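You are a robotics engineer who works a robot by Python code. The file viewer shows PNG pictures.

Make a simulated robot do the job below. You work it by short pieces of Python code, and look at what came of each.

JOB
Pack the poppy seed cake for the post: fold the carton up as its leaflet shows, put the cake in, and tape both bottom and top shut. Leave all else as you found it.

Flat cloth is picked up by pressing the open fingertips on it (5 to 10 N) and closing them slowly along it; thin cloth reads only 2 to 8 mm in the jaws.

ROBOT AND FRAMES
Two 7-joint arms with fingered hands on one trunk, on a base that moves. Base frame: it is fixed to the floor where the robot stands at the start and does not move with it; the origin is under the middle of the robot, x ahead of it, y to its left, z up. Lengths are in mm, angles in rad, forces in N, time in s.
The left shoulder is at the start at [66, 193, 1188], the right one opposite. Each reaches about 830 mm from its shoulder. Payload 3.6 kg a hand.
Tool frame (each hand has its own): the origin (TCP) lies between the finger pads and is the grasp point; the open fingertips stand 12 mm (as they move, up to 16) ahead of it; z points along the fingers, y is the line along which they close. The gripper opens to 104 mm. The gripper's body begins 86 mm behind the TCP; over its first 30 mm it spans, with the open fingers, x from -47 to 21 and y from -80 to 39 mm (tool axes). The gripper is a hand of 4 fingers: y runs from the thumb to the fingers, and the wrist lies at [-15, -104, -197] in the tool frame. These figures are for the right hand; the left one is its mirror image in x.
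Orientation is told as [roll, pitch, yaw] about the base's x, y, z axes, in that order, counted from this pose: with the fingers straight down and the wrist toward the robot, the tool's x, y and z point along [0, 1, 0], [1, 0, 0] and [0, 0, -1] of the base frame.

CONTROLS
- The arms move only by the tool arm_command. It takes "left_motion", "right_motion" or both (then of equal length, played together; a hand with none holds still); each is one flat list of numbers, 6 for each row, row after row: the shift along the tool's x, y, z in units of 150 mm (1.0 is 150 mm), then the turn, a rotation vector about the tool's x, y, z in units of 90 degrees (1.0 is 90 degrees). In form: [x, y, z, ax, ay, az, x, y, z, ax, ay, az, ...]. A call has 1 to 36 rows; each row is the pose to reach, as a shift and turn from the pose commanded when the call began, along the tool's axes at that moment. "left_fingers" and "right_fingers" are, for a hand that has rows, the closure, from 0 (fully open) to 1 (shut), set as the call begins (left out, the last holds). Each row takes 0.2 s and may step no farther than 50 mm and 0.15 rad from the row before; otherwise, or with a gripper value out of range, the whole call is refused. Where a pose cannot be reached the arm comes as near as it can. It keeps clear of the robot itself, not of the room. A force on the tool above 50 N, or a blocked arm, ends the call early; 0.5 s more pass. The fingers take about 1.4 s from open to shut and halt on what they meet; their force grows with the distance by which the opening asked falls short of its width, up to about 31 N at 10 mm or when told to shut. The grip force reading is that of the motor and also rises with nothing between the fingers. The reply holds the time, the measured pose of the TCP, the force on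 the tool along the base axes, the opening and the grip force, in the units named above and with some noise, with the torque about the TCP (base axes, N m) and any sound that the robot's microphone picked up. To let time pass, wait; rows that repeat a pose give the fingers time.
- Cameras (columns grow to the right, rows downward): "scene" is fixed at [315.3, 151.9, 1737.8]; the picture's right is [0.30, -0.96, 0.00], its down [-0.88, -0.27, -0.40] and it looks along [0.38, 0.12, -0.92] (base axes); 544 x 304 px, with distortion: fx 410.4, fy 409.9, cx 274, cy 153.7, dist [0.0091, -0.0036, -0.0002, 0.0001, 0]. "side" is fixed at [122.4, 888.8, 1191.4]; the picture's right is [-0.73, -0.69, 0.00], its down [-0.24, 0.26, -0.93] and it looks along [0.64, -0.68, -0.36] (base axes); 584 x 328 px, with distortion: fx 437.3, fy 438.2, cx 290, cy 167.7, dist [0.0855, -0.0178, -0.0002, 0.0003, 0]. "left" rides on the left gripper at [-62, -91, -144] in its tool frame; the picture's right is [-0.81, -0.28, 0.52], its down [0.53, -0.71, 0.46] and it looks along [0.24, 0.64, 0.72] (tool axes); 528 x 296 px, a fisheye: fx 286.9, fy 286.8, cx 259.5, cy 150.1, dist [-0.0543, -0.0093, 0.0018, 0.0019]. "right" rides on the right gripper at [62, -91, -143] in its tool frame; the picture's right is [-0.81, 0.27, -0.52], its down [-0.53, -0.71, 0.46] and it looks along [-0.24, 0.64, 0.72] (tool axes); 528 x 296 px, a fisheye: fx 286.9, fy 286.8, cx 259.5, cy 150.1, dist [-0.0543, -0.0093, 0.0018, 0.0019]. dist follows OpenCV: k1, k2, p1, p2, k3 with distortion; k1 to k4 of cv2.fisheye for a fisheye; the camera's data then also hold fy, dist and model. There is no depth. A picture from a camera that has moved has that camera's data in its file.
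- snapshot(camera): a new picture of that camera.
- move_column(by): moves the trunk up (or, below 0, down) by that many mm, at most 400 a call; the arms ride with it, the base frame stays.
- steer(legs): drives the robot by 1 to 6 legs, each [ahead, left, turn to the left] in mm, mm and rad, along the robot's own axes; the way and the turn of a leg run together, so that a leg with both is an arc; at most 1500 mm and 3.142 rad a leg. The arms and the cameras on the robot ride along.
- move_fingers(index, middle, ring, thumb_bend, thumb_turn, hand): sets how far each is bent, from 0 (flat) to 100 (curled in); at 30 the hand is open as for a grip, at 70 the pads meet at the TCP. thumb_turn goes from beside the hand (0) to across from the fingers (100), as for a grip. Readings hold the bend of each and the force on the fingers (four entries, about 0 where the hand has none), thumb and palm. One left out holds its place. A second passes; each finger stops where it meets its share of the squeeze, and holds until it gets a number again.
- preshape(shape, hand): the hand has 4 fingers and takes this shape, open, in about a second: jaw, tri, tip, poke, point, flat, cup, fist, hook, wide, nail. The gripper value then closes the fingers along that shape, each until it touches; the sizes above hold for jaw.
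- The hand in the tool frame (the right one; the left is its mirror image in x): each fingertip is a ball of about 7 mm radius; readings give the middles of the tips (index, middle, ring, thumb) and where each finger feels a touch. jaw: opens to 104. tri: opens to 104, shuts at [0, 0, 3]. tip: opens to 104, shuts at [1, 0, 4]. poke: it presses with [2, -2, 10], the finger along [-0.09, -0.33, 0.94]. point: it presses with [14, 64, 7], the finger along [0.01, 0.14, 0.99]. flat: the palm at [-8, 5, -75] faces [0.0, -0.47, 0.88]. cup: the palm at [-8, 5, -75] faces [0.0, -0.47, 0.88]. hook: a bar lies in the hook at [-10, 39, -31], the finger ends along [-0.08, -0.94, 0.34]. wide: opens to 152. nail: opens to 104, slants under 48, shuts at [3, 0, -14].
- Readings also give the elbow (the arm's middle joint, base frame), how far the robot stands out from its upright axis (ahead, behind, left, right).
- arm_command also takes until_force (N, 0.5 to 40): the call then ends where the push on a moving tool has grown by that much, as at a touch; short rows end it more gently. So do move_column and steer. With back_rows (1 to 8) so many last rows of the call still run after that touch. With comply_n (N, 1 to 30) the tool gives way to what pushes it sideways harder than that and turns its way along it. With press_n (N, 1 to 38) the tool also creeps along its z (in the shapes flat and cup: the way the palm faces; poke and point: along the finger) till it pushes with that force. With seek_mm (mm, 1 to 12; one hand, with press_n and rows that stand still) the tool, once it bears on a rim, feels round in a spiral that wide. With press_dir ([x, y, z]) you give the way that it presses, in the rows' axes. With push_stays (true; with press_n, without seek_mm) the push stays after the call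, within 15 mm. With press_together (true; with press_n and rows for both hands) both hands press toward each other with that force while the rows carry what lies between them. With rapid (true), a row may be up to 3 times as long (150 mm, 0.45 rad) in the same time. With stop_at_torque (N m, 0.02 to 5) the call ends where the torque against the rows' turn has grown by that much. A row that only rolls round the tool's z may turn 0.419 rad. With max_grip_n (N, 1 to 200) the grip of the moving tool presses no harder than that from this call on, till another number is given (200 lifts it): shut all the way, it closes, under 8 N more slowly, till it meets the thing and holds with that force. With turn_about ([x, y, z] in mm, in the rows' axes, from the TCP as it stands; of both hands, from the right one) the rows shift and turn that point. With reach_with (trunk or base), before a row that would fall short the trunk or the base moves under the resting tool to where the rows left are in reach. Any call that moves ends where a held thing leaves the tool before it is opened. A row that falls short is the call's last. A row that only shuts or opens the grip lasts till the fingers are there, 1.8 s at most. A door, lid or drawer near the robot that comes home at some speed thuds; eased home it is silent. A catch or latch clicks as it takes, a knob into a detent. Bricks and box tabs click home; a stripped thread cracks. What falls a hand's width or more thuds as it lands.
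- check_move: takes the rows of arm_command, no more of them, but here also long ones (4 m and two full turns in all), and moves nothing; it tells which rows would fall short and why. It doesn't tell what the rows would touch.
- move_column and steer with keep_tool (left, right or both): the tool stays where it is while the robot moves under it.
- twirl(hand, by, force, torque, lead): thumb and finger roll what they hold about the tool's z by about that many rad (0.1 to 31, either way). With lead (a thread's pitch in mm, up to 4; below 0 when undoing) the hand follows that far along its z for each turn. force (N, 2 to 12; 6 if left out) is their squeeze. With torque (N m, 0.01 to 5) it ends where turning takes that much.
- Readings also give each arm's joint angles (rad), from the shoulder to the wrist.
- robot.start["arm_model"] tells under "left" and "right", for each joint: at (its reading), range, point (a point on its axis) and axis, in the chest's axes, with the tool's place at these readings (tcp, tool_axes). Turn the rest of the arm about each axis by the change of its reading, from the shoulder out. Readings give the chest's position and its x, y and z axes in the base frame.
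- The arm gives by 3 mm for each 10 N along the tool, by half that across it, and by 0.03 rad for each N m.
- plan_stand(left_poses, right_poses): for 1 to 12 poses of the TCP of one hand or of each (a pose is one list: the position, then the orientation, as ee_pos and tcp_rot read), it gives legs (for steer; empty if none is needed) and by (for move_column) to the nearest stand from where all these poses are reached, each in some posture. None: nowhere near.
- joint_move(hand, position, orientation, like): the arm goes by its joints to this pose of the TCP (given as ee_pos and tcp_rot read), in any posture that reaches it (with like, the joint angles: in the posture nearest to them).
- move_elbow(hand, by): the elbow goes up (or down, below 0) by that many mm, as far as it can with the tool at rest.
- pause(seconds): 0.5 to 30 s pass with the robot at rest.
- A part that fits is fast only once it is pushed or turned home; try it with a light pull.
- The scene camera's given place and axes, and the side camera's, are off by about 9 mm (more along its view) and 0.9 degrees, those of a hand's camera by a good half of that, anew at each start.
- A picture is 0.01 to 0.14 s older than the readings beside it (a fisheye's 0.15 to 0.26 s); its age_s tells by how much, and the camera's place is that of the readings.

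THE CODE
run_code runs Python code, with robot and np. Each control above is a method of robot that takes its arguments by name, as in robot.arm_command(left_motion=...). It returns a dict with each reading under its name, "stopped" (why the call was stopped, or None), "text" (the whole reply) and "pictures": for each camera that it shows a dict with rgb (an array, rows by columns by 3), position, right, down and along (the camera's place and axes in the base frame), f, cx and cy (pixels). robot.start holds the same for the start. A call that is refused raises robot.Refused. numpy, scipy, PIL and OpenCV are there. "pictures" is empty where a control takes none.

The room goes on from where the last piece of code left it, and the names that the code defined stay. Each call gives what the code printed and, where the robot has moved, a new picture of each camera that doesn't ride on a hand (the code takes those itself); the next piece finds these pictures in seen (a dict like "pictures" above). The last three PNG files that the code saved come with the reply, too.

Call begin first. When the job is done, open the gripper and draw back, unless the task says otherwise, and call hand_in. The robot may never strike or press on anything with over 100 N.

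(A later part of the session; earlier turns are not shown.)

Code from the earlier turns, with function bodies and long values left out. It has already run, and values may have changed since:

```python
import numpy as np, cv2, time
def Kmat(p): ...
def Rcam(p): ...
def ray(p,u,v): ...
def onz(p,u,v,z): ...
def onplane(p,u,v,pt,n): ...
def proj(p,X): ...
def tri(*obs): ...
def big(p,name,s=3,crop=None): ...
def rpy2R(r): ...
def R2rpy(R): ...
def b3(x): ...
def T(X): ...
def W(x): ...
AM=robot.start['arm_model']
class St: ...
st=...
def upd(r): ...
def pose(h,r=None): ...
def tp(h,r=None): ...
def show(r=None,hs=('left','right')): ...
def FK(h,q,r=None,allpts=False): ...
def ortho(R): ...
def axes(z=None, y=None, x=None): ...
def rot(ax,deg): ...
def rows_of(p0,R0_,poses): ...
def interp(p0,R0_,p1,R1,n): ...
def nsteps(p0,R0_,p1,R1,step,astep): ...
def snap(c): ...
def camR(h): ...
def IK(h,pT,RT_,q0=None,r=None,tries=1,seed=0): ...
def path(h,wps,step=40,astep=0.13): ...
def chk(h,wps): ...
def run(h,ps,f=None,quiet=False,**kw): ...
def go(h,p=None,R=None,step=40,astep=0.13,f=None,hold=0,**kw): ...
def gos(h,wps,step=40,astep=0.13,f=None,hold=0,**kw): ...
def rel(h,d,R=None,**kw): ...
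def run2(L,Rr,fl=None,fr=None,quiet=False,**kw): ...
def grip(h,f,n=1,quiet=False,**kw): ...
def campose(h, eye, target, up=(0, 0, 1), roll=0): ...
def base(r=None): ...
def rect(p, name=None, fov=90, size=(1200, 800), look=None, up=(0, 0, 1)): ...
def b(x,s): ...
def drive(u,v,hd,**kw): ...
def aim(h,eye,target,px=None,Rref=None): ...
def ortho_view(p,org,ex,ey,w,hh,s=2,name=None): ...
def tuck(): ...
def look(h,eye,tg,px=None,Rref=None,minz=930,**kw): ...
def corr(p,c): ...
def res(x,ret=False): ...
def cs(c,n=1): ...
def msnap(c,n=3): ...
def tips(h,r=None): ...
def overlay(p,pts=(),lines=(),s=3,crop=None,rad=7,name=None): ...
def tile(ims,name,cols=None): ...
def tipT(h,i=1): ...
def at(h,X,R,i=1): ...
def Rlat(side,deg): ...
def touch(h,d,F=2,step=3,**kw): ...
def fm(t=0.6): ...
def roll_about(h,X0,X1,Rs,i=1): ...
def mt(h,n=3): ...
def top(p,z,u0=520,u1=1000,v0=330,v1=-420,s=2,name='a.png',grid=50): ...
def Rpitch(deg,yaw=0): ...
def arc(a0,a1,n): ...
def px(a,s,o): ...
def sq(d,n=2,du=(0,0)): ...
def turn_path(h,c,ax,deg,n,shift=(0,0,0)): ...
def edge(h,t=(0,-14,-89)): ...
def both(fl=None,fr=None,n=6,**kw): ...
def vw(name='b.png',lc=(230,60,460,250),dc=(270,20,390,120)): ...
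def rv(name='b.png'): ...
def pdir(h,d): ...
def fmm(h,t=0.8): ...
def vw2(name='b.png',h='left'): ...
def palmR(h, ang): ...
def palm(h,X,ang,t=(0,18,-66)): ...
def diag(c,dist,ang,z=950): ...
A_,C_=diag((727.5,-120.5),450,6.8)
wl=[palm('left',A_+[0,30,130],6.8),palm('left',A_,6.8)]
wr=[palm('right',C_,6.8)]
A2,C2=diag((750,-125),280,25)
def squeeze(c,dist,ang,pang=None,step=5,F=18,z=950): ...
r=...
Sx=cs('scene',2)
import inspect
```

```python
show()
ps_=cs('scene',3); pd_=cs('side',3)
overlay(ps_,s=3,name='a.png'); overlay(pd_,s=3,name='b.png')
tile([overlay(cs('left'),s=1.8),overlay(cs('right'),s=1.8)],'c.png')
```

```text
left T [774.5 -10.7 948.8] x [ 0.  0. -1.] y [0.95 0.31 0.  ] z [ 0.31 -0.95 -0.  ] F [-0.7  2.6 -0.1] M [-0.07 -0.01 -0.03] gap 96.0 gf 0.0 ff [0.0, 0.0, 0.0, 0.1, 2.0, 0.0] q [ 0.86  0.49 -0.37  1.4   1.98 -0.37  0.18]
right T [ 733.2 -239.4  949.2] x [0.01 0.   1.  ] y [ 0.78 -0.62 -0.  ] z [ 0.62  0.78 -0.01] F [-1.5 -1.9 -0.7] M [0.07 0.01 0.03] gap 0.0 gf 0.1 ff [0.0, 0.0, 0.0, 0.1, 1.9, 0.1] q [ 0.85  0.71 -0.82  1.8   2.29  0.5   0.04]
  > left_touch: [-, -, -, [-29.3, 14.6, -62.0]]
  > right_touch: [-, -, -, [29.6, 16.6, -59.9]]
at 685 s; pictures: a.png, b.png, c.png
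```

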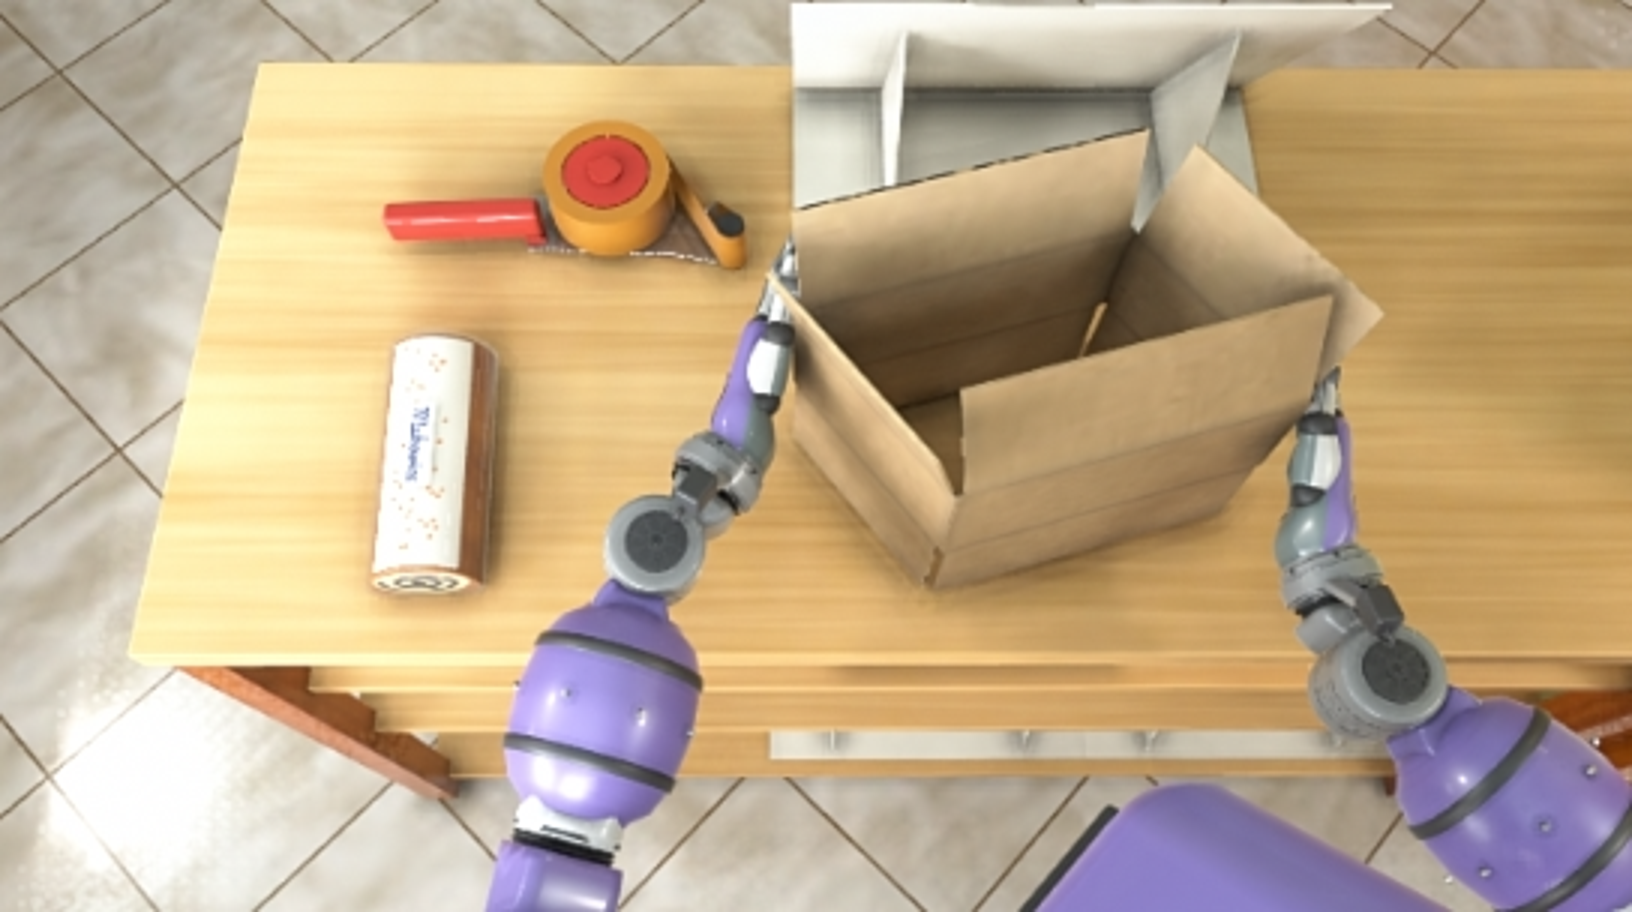

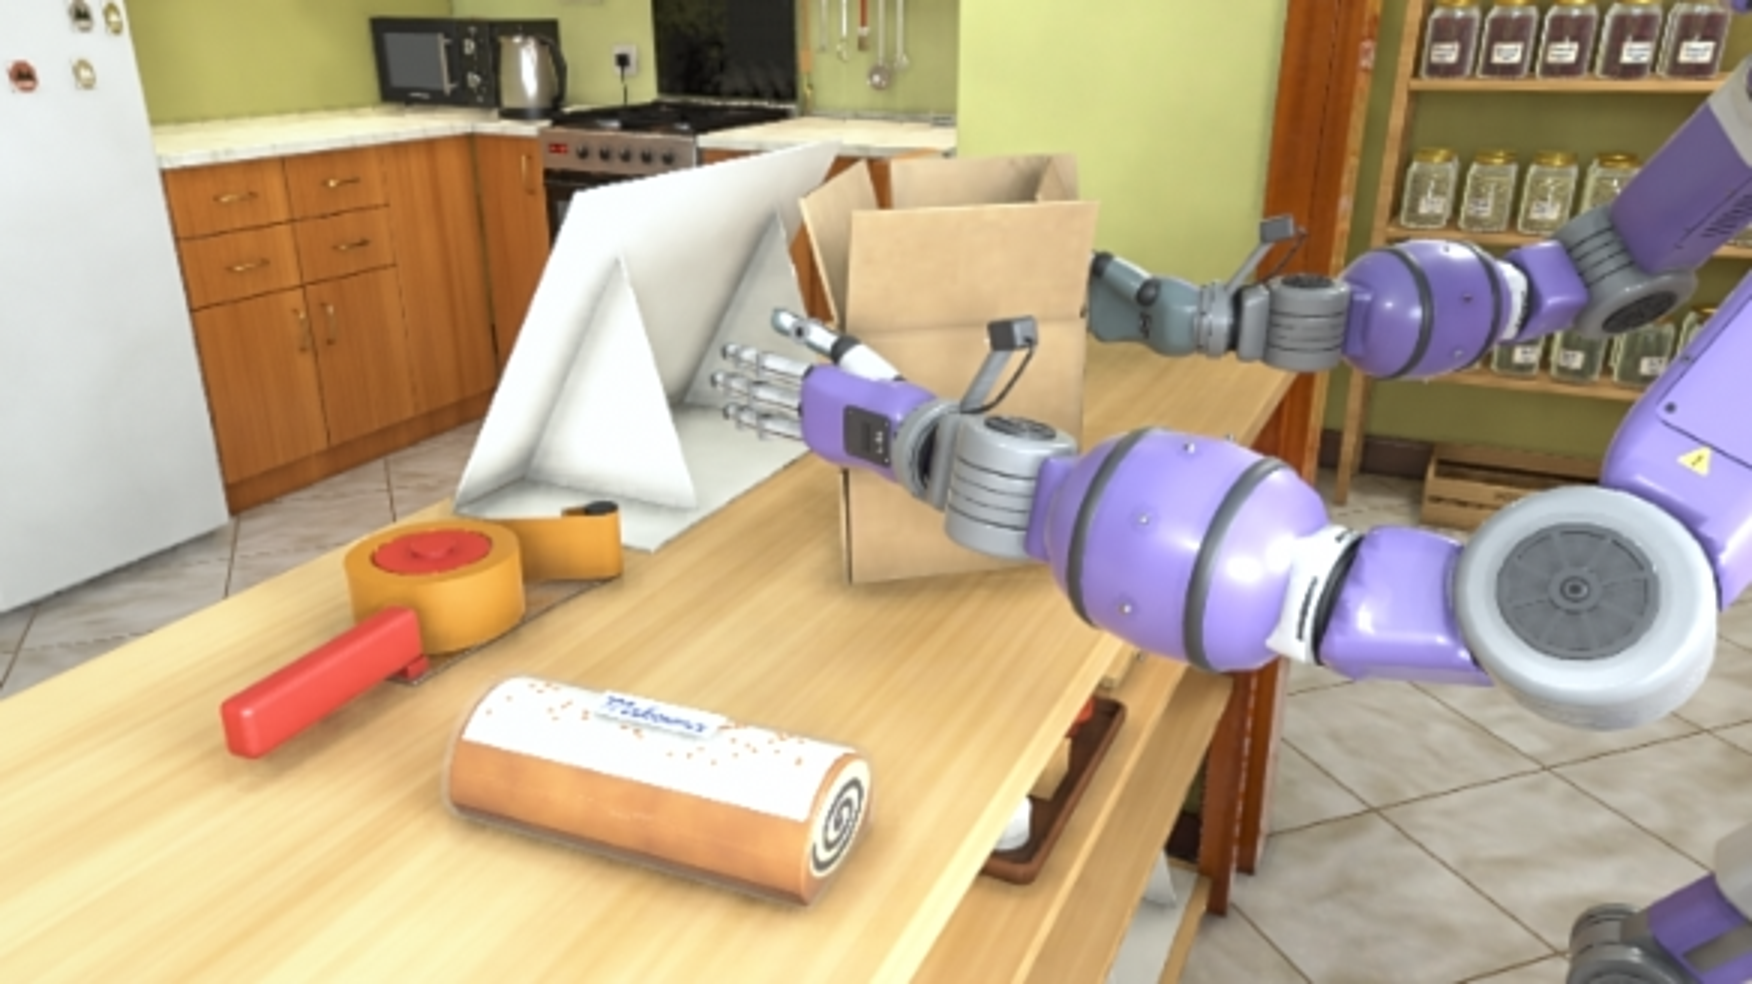

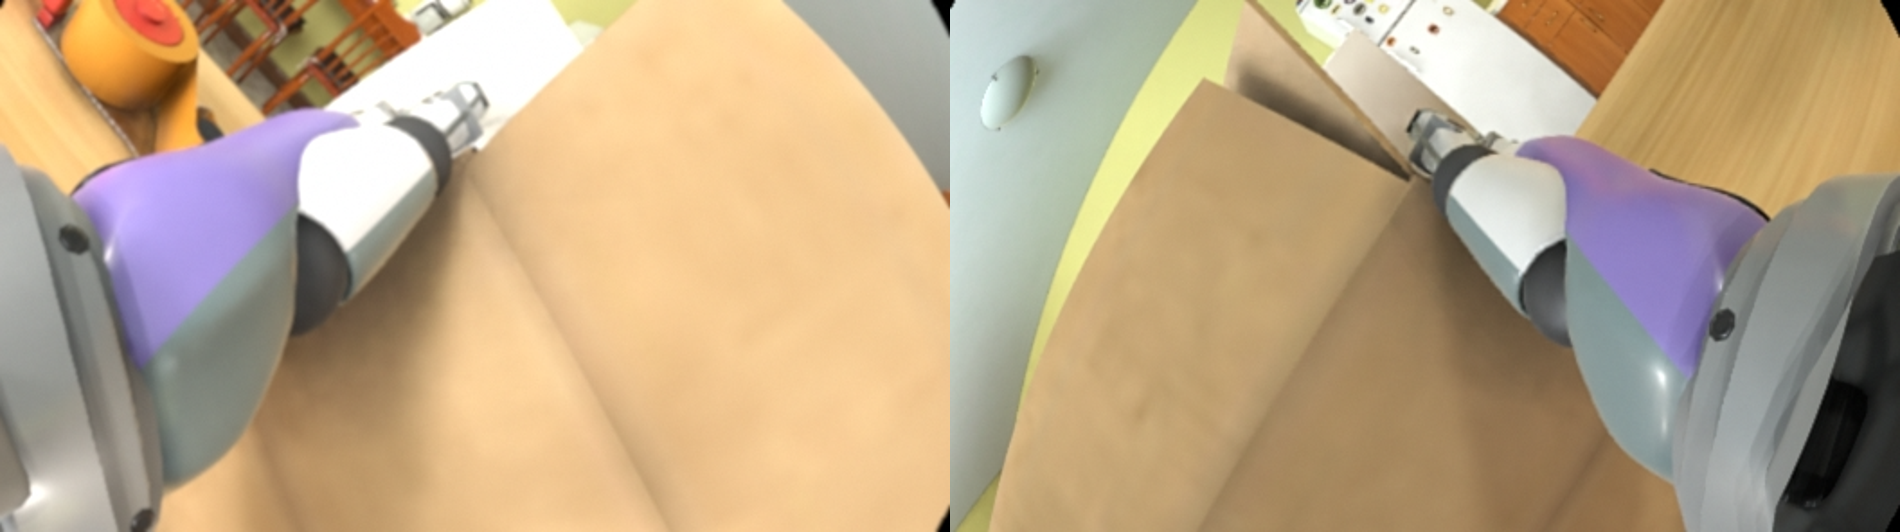

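```python
r=squeeze((742,-123),345,16,14)
r=squeeze((746,-124),325,22,17)
ps_=cs('scene',2); top(ps_,987,560,960,150,-400,2.5,'a.png'); show()
Lx,Dx=vw2(h='right')
```

```text
345 (array([ 0.6,  0.6, -1.1]), array([-1. , -1.2, -0.1])) [0.0, 0.0, 0.0, 0.0, 1.4, 0.0] [0.0, 0.1, 0.1, 0.0, 1.8, 0.0] None
325 (array([ 0.6,  1.1, -0.5]), array([-0.4, -1.3, -0.2])) [0.0, 0.1, 0.1, 0.1, 1.4, 0.1] [0.1, 0.0, 0.1, 0.0, 1.4, 0.0] None
left T [802.7 -41.9 949.7] x [ 0. -0. -1.] y [0.98 0.2  0.  ] z [ 0.2  -0.98  0.  ] F [ 0.6  1.1 -0.5] M [-0.04  0.02 -0.04] gap 96.0 gf 0.2 ff [0.0, 0.1, 0.1, 0.1, 1.4, 0.1] q [ 1.02  0.37 -0.36  1.15  2.02 -0.57  0.05]
right T [ 720.  -217.   952.3] x [-0. -0.  1.] y [ 0.7  -0.71 -0.  ] z [0.71 0.7  0.  ] F [-0.4 -1.3 -0.2] M [ 0.06 -0.03  0.04] gap 0.0 gf 0.1 ff [0.1, 0.0, 0.1, 0.0, 1.4, 0.0] q [ 0.82  0.62 -0.86  1.87  2.3   0.72 -0.07]
  > left_touch: [-, -, -, [-27.6, 13.6, -61.5]]
  > right_touch: [-, -, -, [29.2, 18.3, -58.9]]
at 690 s; pictures: scene, side, a.png, b.png
```

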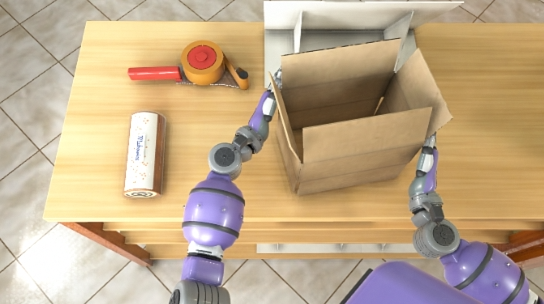

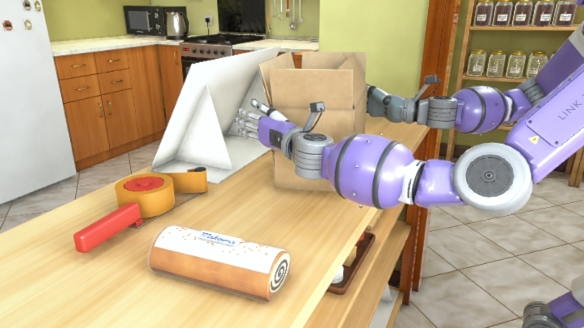

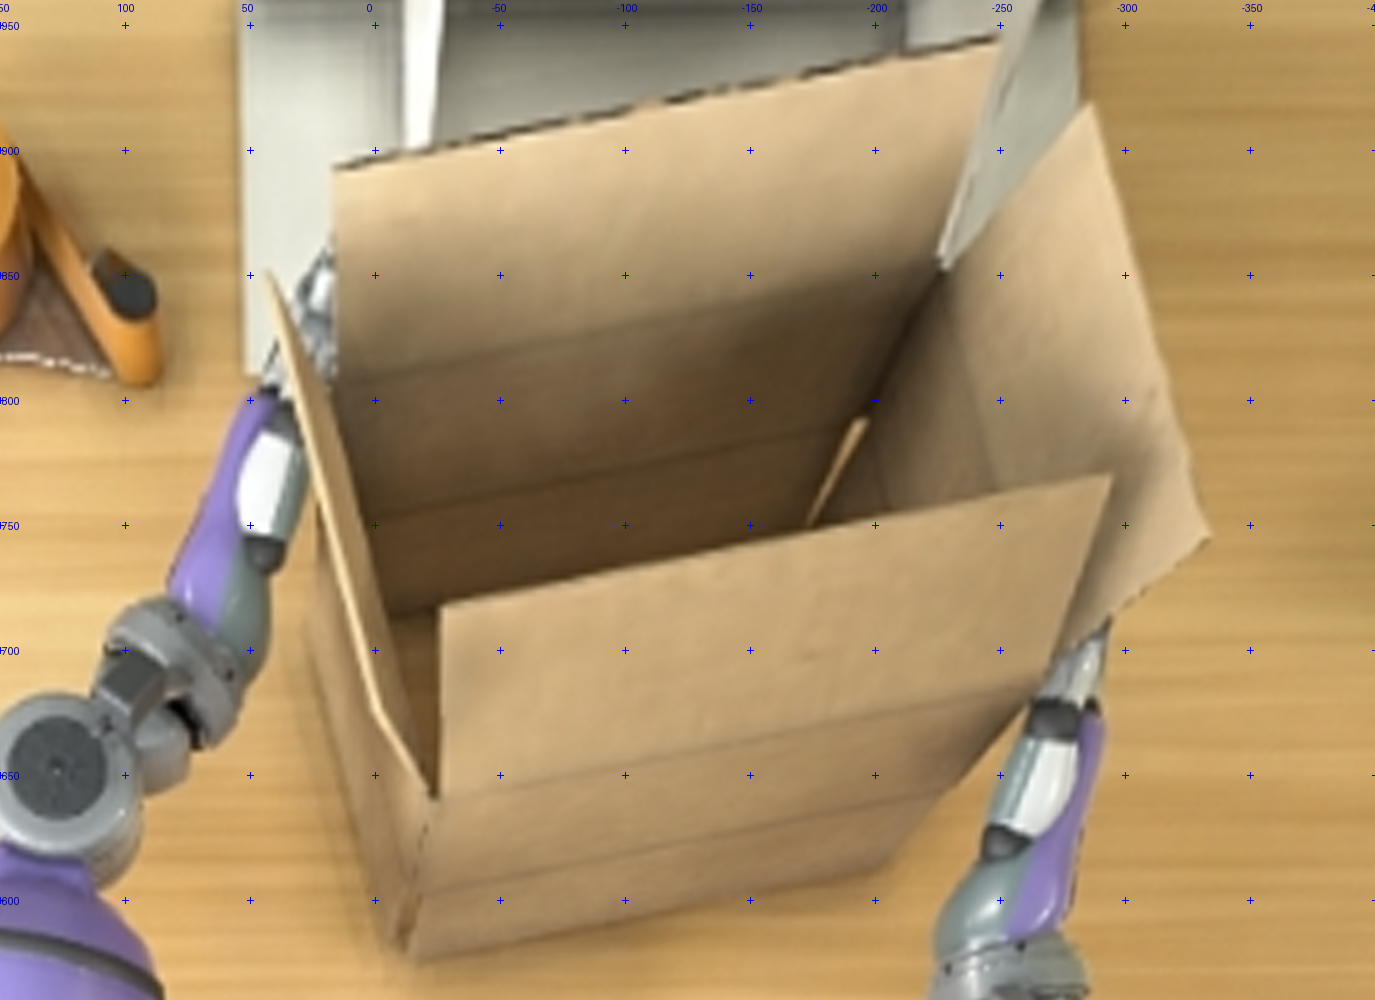

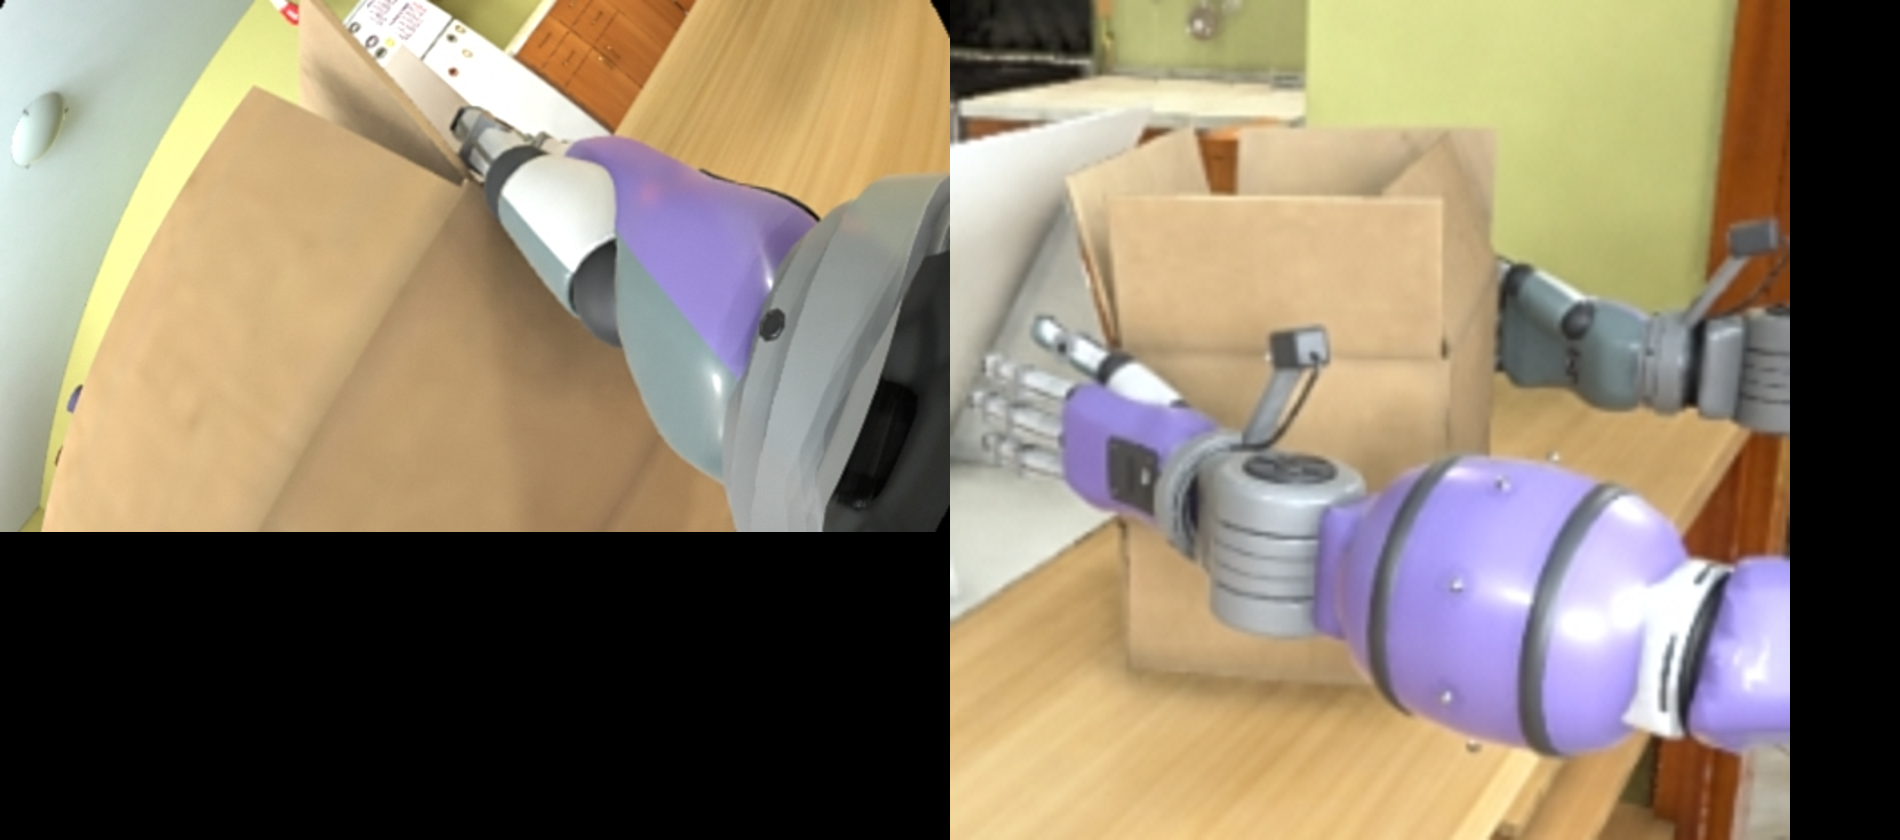

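```python
r=squeeze((748,-125),305,28,20)
r=squeeze((748,-125),292,32,20)
p1=cs('scene',2); i1=top(p1,987,560,960,150,-400,1.7,None)
r=squeeze((748,-125),330,30,20)
p2=cs('scene',2); i2=top(p2,987,560,960,150,-400,1.7,None); tile([i1,i2],'a.png'); show()
```

```text
305 (array([ 0. ,  1.1, -0.3]), array([-0.4, -0.8,  1.1])) [0.0, 0.0, 0.0, 0.1, 1.1, 0.0] [0.0, 0.0, 0.0, 0.0, 0.1, 0.1] None
292 (array([ 0.4,  1.6, -0.5]), array([-0. , -1.4,  0.6])) [0.1, 0.0, 0.0, 0.0, 1.2, 0.0] [0.1, 0.1, 0.0, 0.1, 1.6, 0.0] None
330 (array([0.2, 0.9, 0.5]), array([-0.7, -0.2,  0.3])) [0.0, 0.0, 0.1, 0.1, 0.1, 0.0] [0.0, 0.0, 0.1, 0.0, 0.3, 0.0] None
left T [822.  -51.  949.8] x [-0. -0. -1.] y [ 0.99  0.15 -0.  ] z [ 0.15 -0.99  0.  ] F [0.2 0.9 0.5] M [ 0.01 -0.03  0.02] gap 96.0 gf 0.0 ff [0.0, 0.0, 0.1, 0.1, 0.1, 0.0] q [ 1.13  0.29 -0.34  0.94  2.04 -0.69 -0.04]
right T [ 702.8 -210.3  950.9] x [-0.  0.  1.] y [ 0.66 -0.75  0.  ] z [0.75 0.66 0.  ] F [-0.7 -0.2  0.3] M [ 0.01 -0.    0.  ] gap 0.0 gf 0.0 ff [0.0, 0.0, 0.1, 0.0, 0.3, 0.0] q [ 0.77  0.59 -0.86  1.92  2.26  0.82 -0.11]
at 696 s; pictures: scene, side, a.png
```

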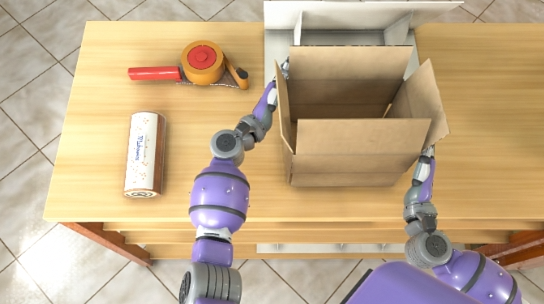

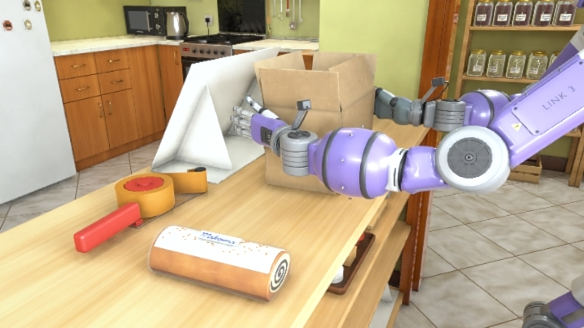

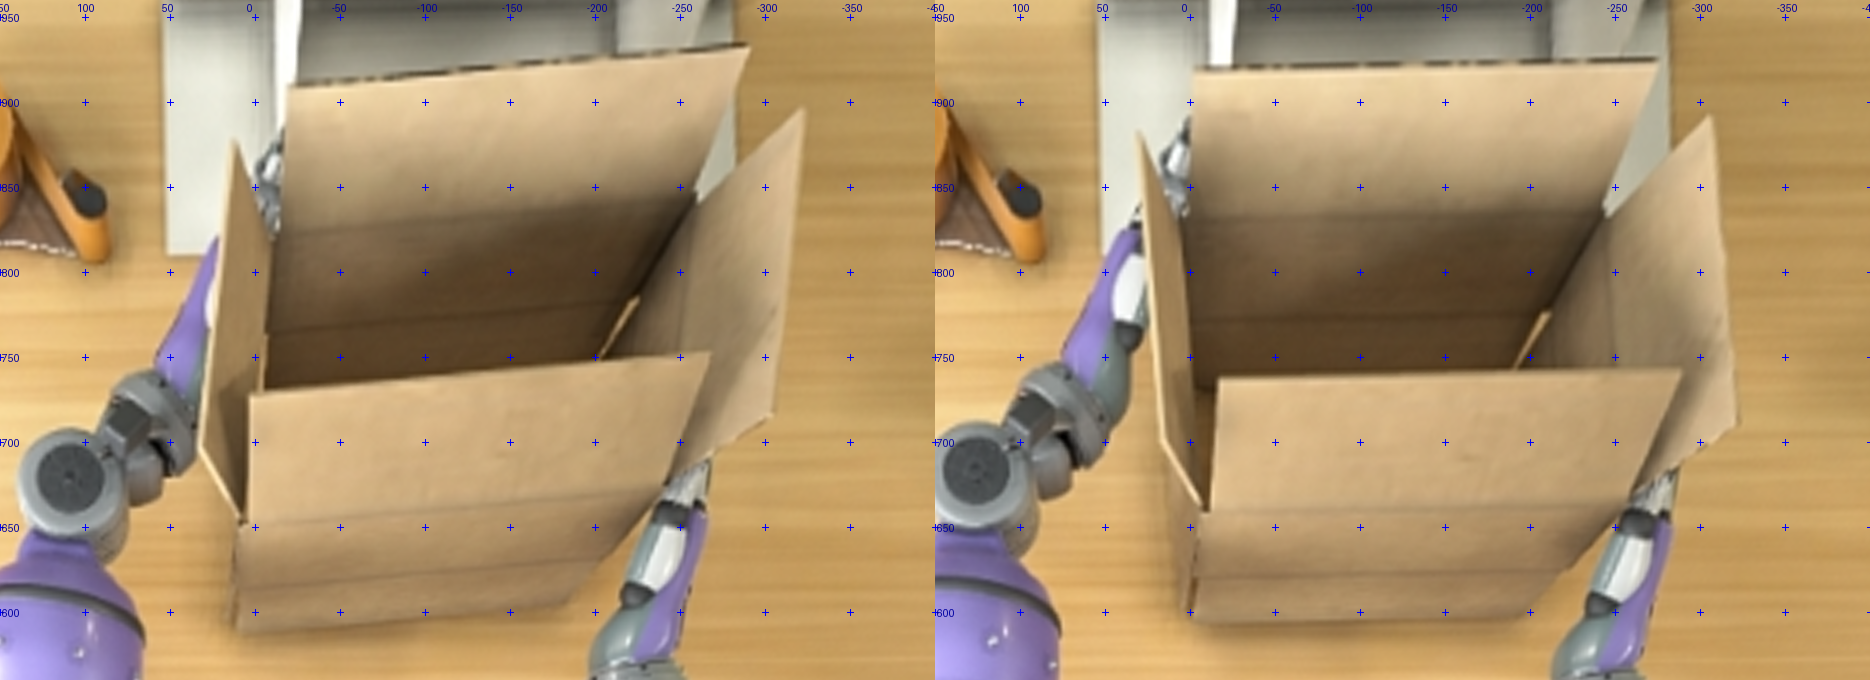

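```python
r=squeeze((748,-125),295,29,23)
r=squeeze((748,-125),275,31,26)
r=squeeze((748,-125),262,33,28)
p1=cs('scene',2); i1=top(p1,987,560,960,150,-400,1.7,None); show()
r=squeeze((748,-125),300,33,24)
r=squeeze((748,-125),345,30,20)
p2=cs('scene',2); i2=top(p2,987,560,960,150,-400,1.7,None); tile([i1,i2],'a.png'); show()
```

```text
295 (array([-0.8, -0.1,  1.2]), array([-0.3, -1. ,  1.2])) [0.0, 0.0, 0.0, 0.0, 0.7, 0.0] [0.1, 0.1, 0.0, 0.1, 1.2, 0.0] None
275 (array([ 0.4,  0.7, -0.3]), array([-0.1, -0.9, -1.2])) [0.0, 0.0, 0.0, 0.0, 1.5, 0.0] [0.1, 0.0, 0.1, 0.0, 1.0, 0.1] None
262 (array([0.6, 0.8, 0. ]), array([-0.3, -1.4,  1. ])) [0.0, 0.0, 0.1, 0.2, 1.1, 0.0] [0.0, 0.0, 0.0, 0.0, 0.6, 0.0] None
left T [801.6 -81.1 949.8] x [-0.01 -0.   -1.  ] y [ 1.    0.   -0.01] z [ 0. -1.  0.] F [0.6 0.8 0. ] M [-0.04  0.01 -0.02] gap 96.0 gf 0.0 ff [0.0, 0.0, 0.1, 0.2, 1.1, 0.0] q [ 1.16  0.27 -0.37  0.9   2.05 -0.82 -0.05]
right T [ 722.1 -184.1  948. ] x [0. 0. 1.] y [ 0.55 -0.83  0.  ] z [ 0.83  0.55 -0.  ] F [-0.3 -1.4  1. ] M [-0.02 -0.04  0.  ] gap 0.0 gf 0.0 ff [0.0, 0.0, 0.0, 0.0, 0.6, 0.0] q [ 0.8   0.4  -0.87  1.82  2.2   0.98 -0.18]
  > left_touch: [-, -, -, [-29.0, 15.7, -60.1]]
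  > right_touch: [-, -, -, [21.8, 8.9, -62.9]]
300 (array([-0.4, -0.1,  0.1]), array([-0. , -0.7, -0.4])) [0.0, 0.0, 0.1, 0.0, 0.0, 0.1] [0.1, 0.0, 0.1, 0.0, 0.5, 0.1] None
345 (array([-0.5,  0.1,  0.6]), array([-0.3,  0.3, -1.1])) [0.1, 0.1, 0.0, 0.0, 0.0, 0.0] [0.1, 0.0, 0.0, 0.0, 0.0, 0.1] None
left T [824.9 -43.2 951.5] x [ 0.  0. -1.] y [0.99 0.14 0.  ] z [ 0.14 -0.99 -0.  ] F [-0.5  0.1  0.6] M [ 0.01 -0.01  0.  ] gap 96.0 gf 0.0 ff [0.1, 0.1, 0.0, 0.0, 0.0, 0.0] q [ 1.15  0.31 -0.36  0.92  2.08 -0.7  -0.06]
right T [ 697.7 -216.4  949.5] x [-0.    0.01  1.  ] y [ 0.67 -0.74  0.  ] z [ 0.74  0.67 -0.  ] F [-0.3  0.3 -1.1] M [-0.04  0.01 -0.02] gap 0.0 gf 0.1 ff [0.1, 0.0, 0.0, 0.0, 0.0, 0.1] q [ 0.75  0.61 -0.84  1.95  2.26  0.81 -0.12]
at 706 s; pictures: scene, side, a.png
```

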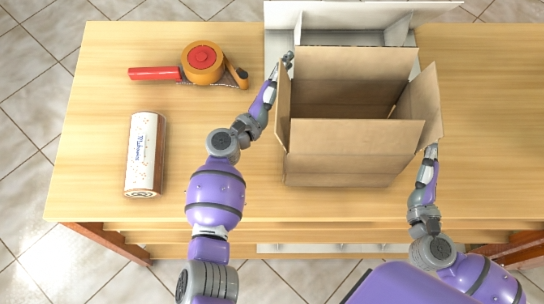

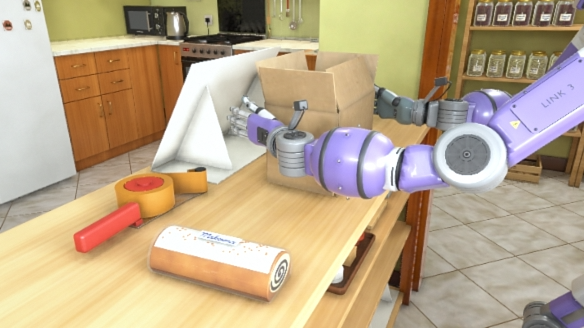

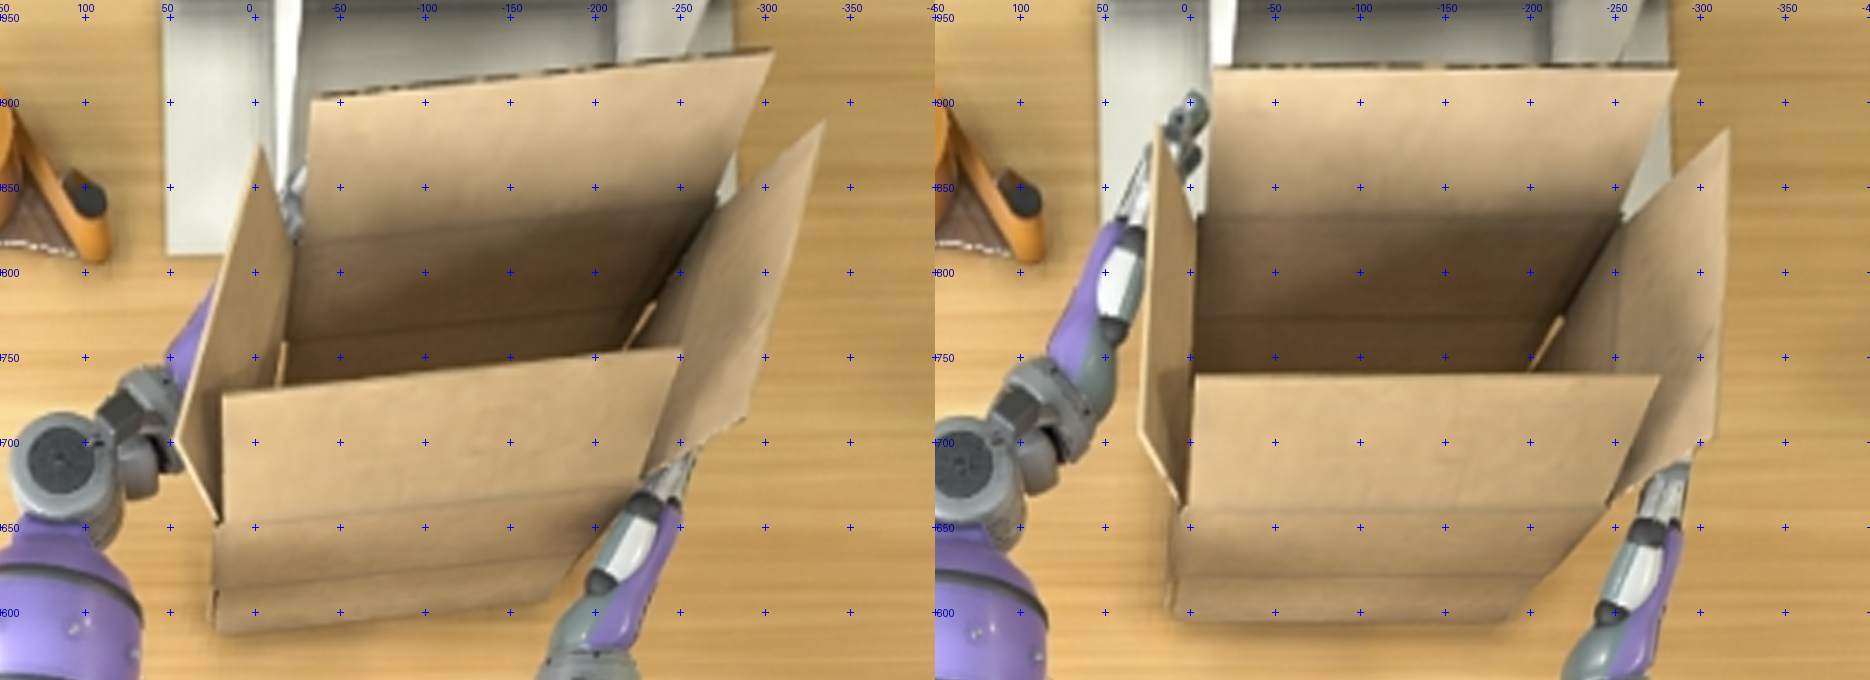

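```python
pl,Rl=tp('left');pr,Rr_=tp('right')
r=run2(path('left',[(pl+[-10,70,0],Rl,4),(pl+[-150,130,40],palmR('left',0),6)]),path('right',[(pr+[-10,-55,0],Rr_,4),(pr+[-60,-110,40],palmR('right',10),6)]))
ps_=cs('scene',3); pd_=cs('side',3)
overlay(ps_,s=7,crop=(260,20,470,200),name='a.png'); overlay(pd_,s=7,crop=(240,35,400,210),name='b.png')
print(AM['right']['range']); print(st.r.keys()); print(st.r['stands out'])
```

```text
left T [674.5  87.9 991.7] x [-0.01  0.   -1.  ] y [ 0.88  0.48 -0.  ] z [ 0.48 -0.88 -0.  ] F [ 0.5 -0.6 -0.2] M [-0.04 -0.02  0.01] gap 96.0 gf 0.2 ff [0.0, 0.0, 0.0, 0.0, 0.1, 0.0] q [ 0.43  0.93 -0.23  1.92  2.01 -0.01  0.45]
right T [ 637.  -326.1  990.7] x [0. 0. 1.] y [ 0.79 -0.62 -0.  ] z [ 0.62  0.79 -0.  ] F [-0.3  0.4  0.5] M [-0.02 -0.02  0.01] gap 0.0 gf 0.0 ff [0.0, 0.1, 0.0, 0.0, 0.0, 0.1] q [ 0.48  1.14 -0.59  2.16  2.17  0.55  0.34]
[[-1.15192, 2.96706], [-0.40143, 2.56563], [-2.56563, 2.56563], [0.03491, 2.51327], [-2.86234, 2.86234], [-2.00713, 2.00713], [-3.00197, 3.00197]]
dict_keys(['stopped', 'text', 'time', 'left_ee_pos', 'left_tcp_rot', 'left_force', 'left_moment', 'left_finger_gap', 'left_gripper_force', 'left_shape', 'left_bend', 'left_finger forces', 'left_fingertips', 'left_joint angles', 'left_elbow', 'right_ee_pos', 'right_tcp_rot', 'right_force', 'right_moment', 'right_finger_gap', 'right_gripper_force', 'right_shape', 'right_bend', 'right_finger forces', 'right_fingertips', 'right_joint angles', 'right_elbow', "left joints allow a turn about the tool's z of", "right joints allow a turn about the tool's z of", 'trunk travel left (down, up)', 'robot x, y, heading', 'stands out', 'chest position', 'chest axes', 'pictures'])
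[639.0, 260.0, 517.0, 546.0]
at 709 s; pictures: scene, side, a.png, b.png
```

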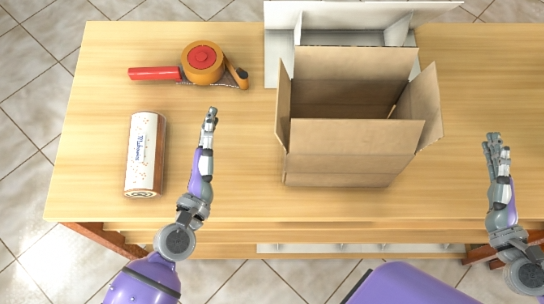

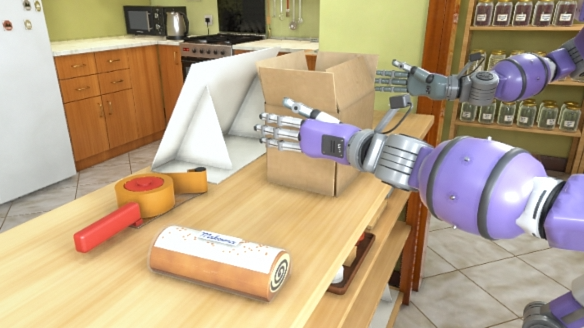

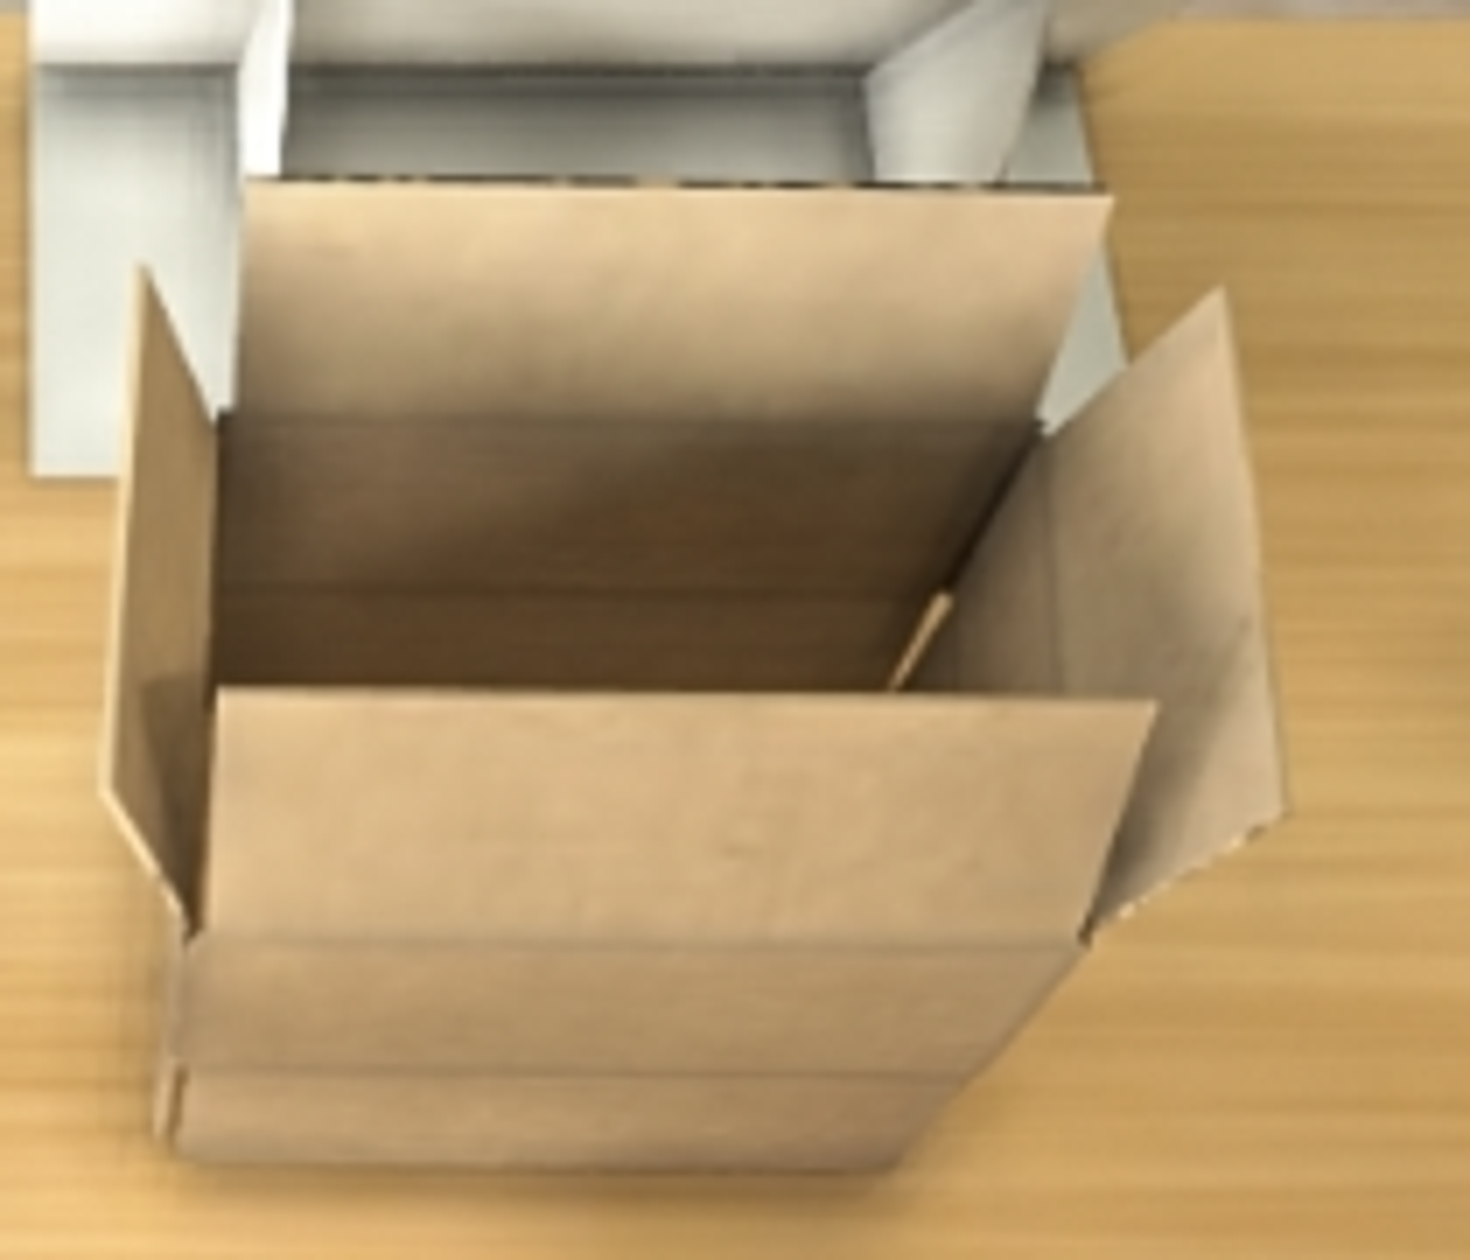

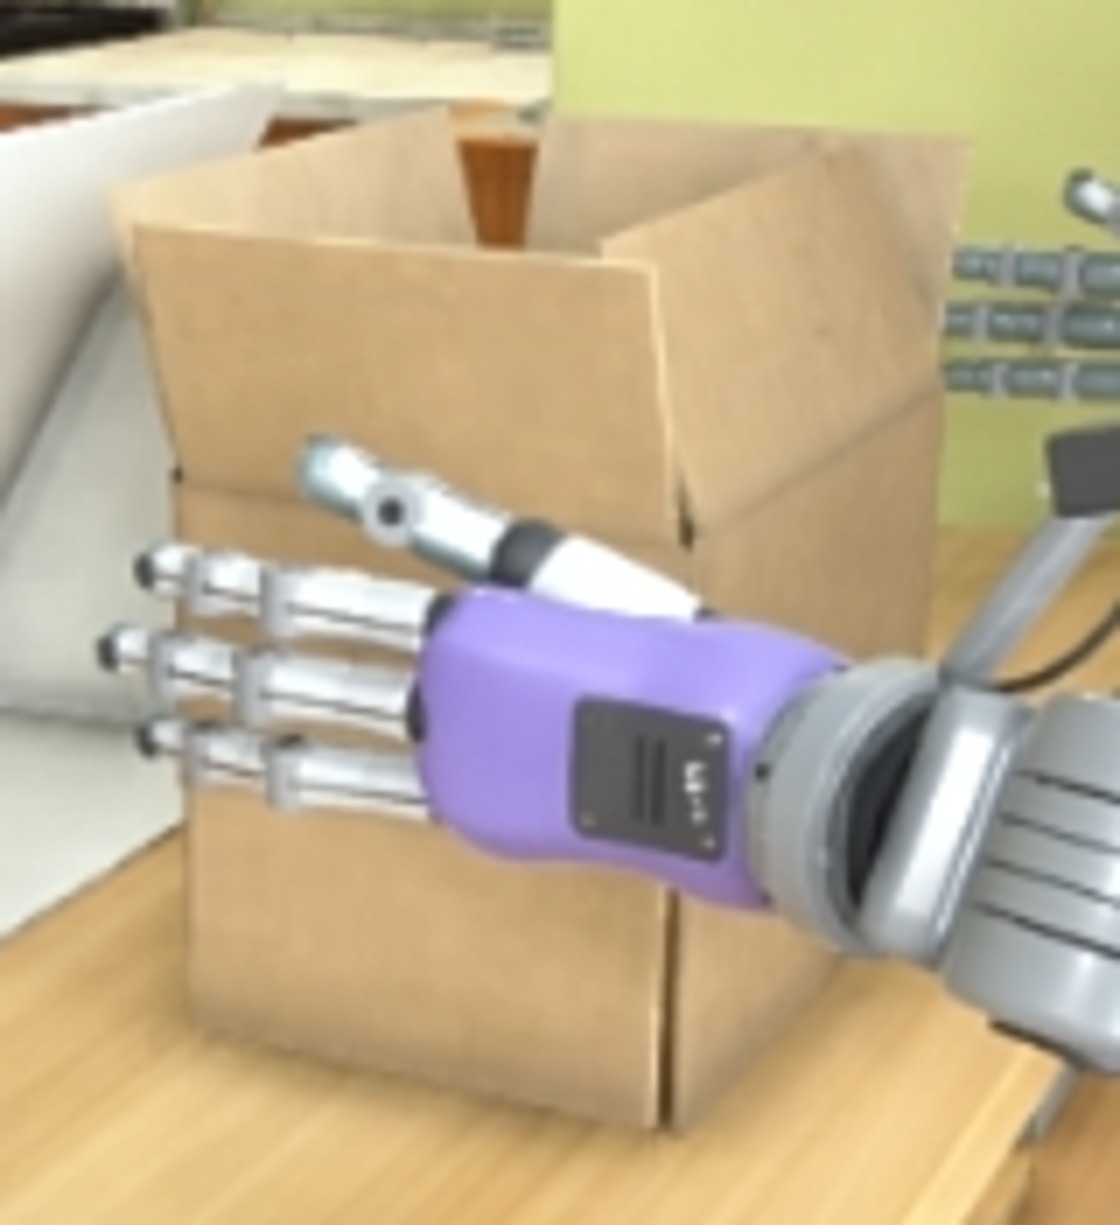

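```python
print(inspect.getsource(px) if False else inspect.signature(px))
def P2(a,b):
    s=(260+(a[0]+.5)/7-.5,20+(a[1]+.5)/7-.5); d=(240+(b[0]+.5)/7-.5,35+(b[1]+.5)/7-.5)
    r=tri((ps_,)+s,(pd_,)+d)
    return r
for n,a,b in [('nearL',(220,688),(603,245)),('nearR',(1160,703),(862,140)),('leftF',(140,260),(135,227)),('leftN',(103,795),(655,265)),('farL',(246,180),(107,188)),('farR',(1110,190),(450,105)),('rightF',(1225,287),(542,118)),('rightN',(1290,812),(975,138)),('B',(190,938),(690,540)),('A',(220,412),(177,477)),('C',(1088,942),(945,392)),('Bfoot',(172,1155),(678,1132))]:
    r=P2(a,b); 
    print(n, T(r[0] if isinstance(r,tuple) else r).round(0), r[1] if isinstance(r,tuple) else '')
print(st.r['trunk travel left (down, up)'], T(st.r['chest position']))
for a in (-20,-10,0,45):
    R=Rpitch(a); p=np.array([662,-125,987.])-R[:,2]*20
    print(a,[(e,q.round(2)) for e,q in IK('right',p,R,tries=3)])
```

```text
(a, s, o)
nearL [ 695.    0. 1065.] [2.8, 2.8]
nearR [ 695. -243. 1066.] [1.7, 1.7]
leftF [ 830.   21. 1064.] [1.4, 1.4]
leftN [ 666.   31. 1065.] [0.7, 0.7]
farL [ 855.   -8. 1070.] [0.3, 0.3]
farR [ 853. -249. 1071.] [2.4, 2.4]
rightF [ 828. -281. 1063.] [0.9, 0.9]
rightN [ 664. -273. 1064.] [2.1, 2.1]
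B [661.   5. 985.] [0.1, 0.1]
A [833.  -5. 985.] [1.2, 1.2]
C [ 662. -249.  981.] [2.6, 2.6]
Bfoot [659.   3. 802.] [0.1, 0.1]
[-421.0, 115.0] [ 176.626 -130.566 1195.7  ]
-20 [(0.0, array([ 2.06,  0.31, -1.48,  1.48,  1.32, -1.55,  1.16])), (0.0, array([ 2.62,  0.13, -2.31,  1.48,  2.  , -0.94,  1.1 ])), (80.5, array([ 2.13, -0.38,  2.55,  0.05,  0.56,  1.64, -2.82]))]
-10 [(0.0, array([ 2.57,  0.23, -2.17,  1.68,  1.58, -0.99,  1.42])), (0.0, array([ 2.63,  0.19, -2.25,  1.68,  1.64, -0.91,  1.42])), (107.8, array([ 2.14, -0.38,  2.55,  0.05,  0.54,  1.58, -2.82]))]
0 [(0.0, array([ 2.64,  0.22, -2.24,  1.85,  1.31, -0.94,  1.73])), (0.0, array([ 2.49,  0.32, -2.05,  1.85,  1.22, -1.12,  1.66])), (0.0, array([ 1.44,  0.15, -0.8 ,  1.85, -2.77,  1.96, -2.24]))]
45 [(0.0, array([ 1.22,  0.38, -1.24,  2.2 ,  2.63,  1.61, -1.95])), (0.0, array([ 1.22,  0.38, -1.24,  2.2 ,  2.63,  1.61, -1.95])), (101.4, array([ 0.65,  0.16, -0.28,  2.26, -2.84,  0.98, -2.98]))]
at 709 s; pictures: none, as the robot has not moved
```

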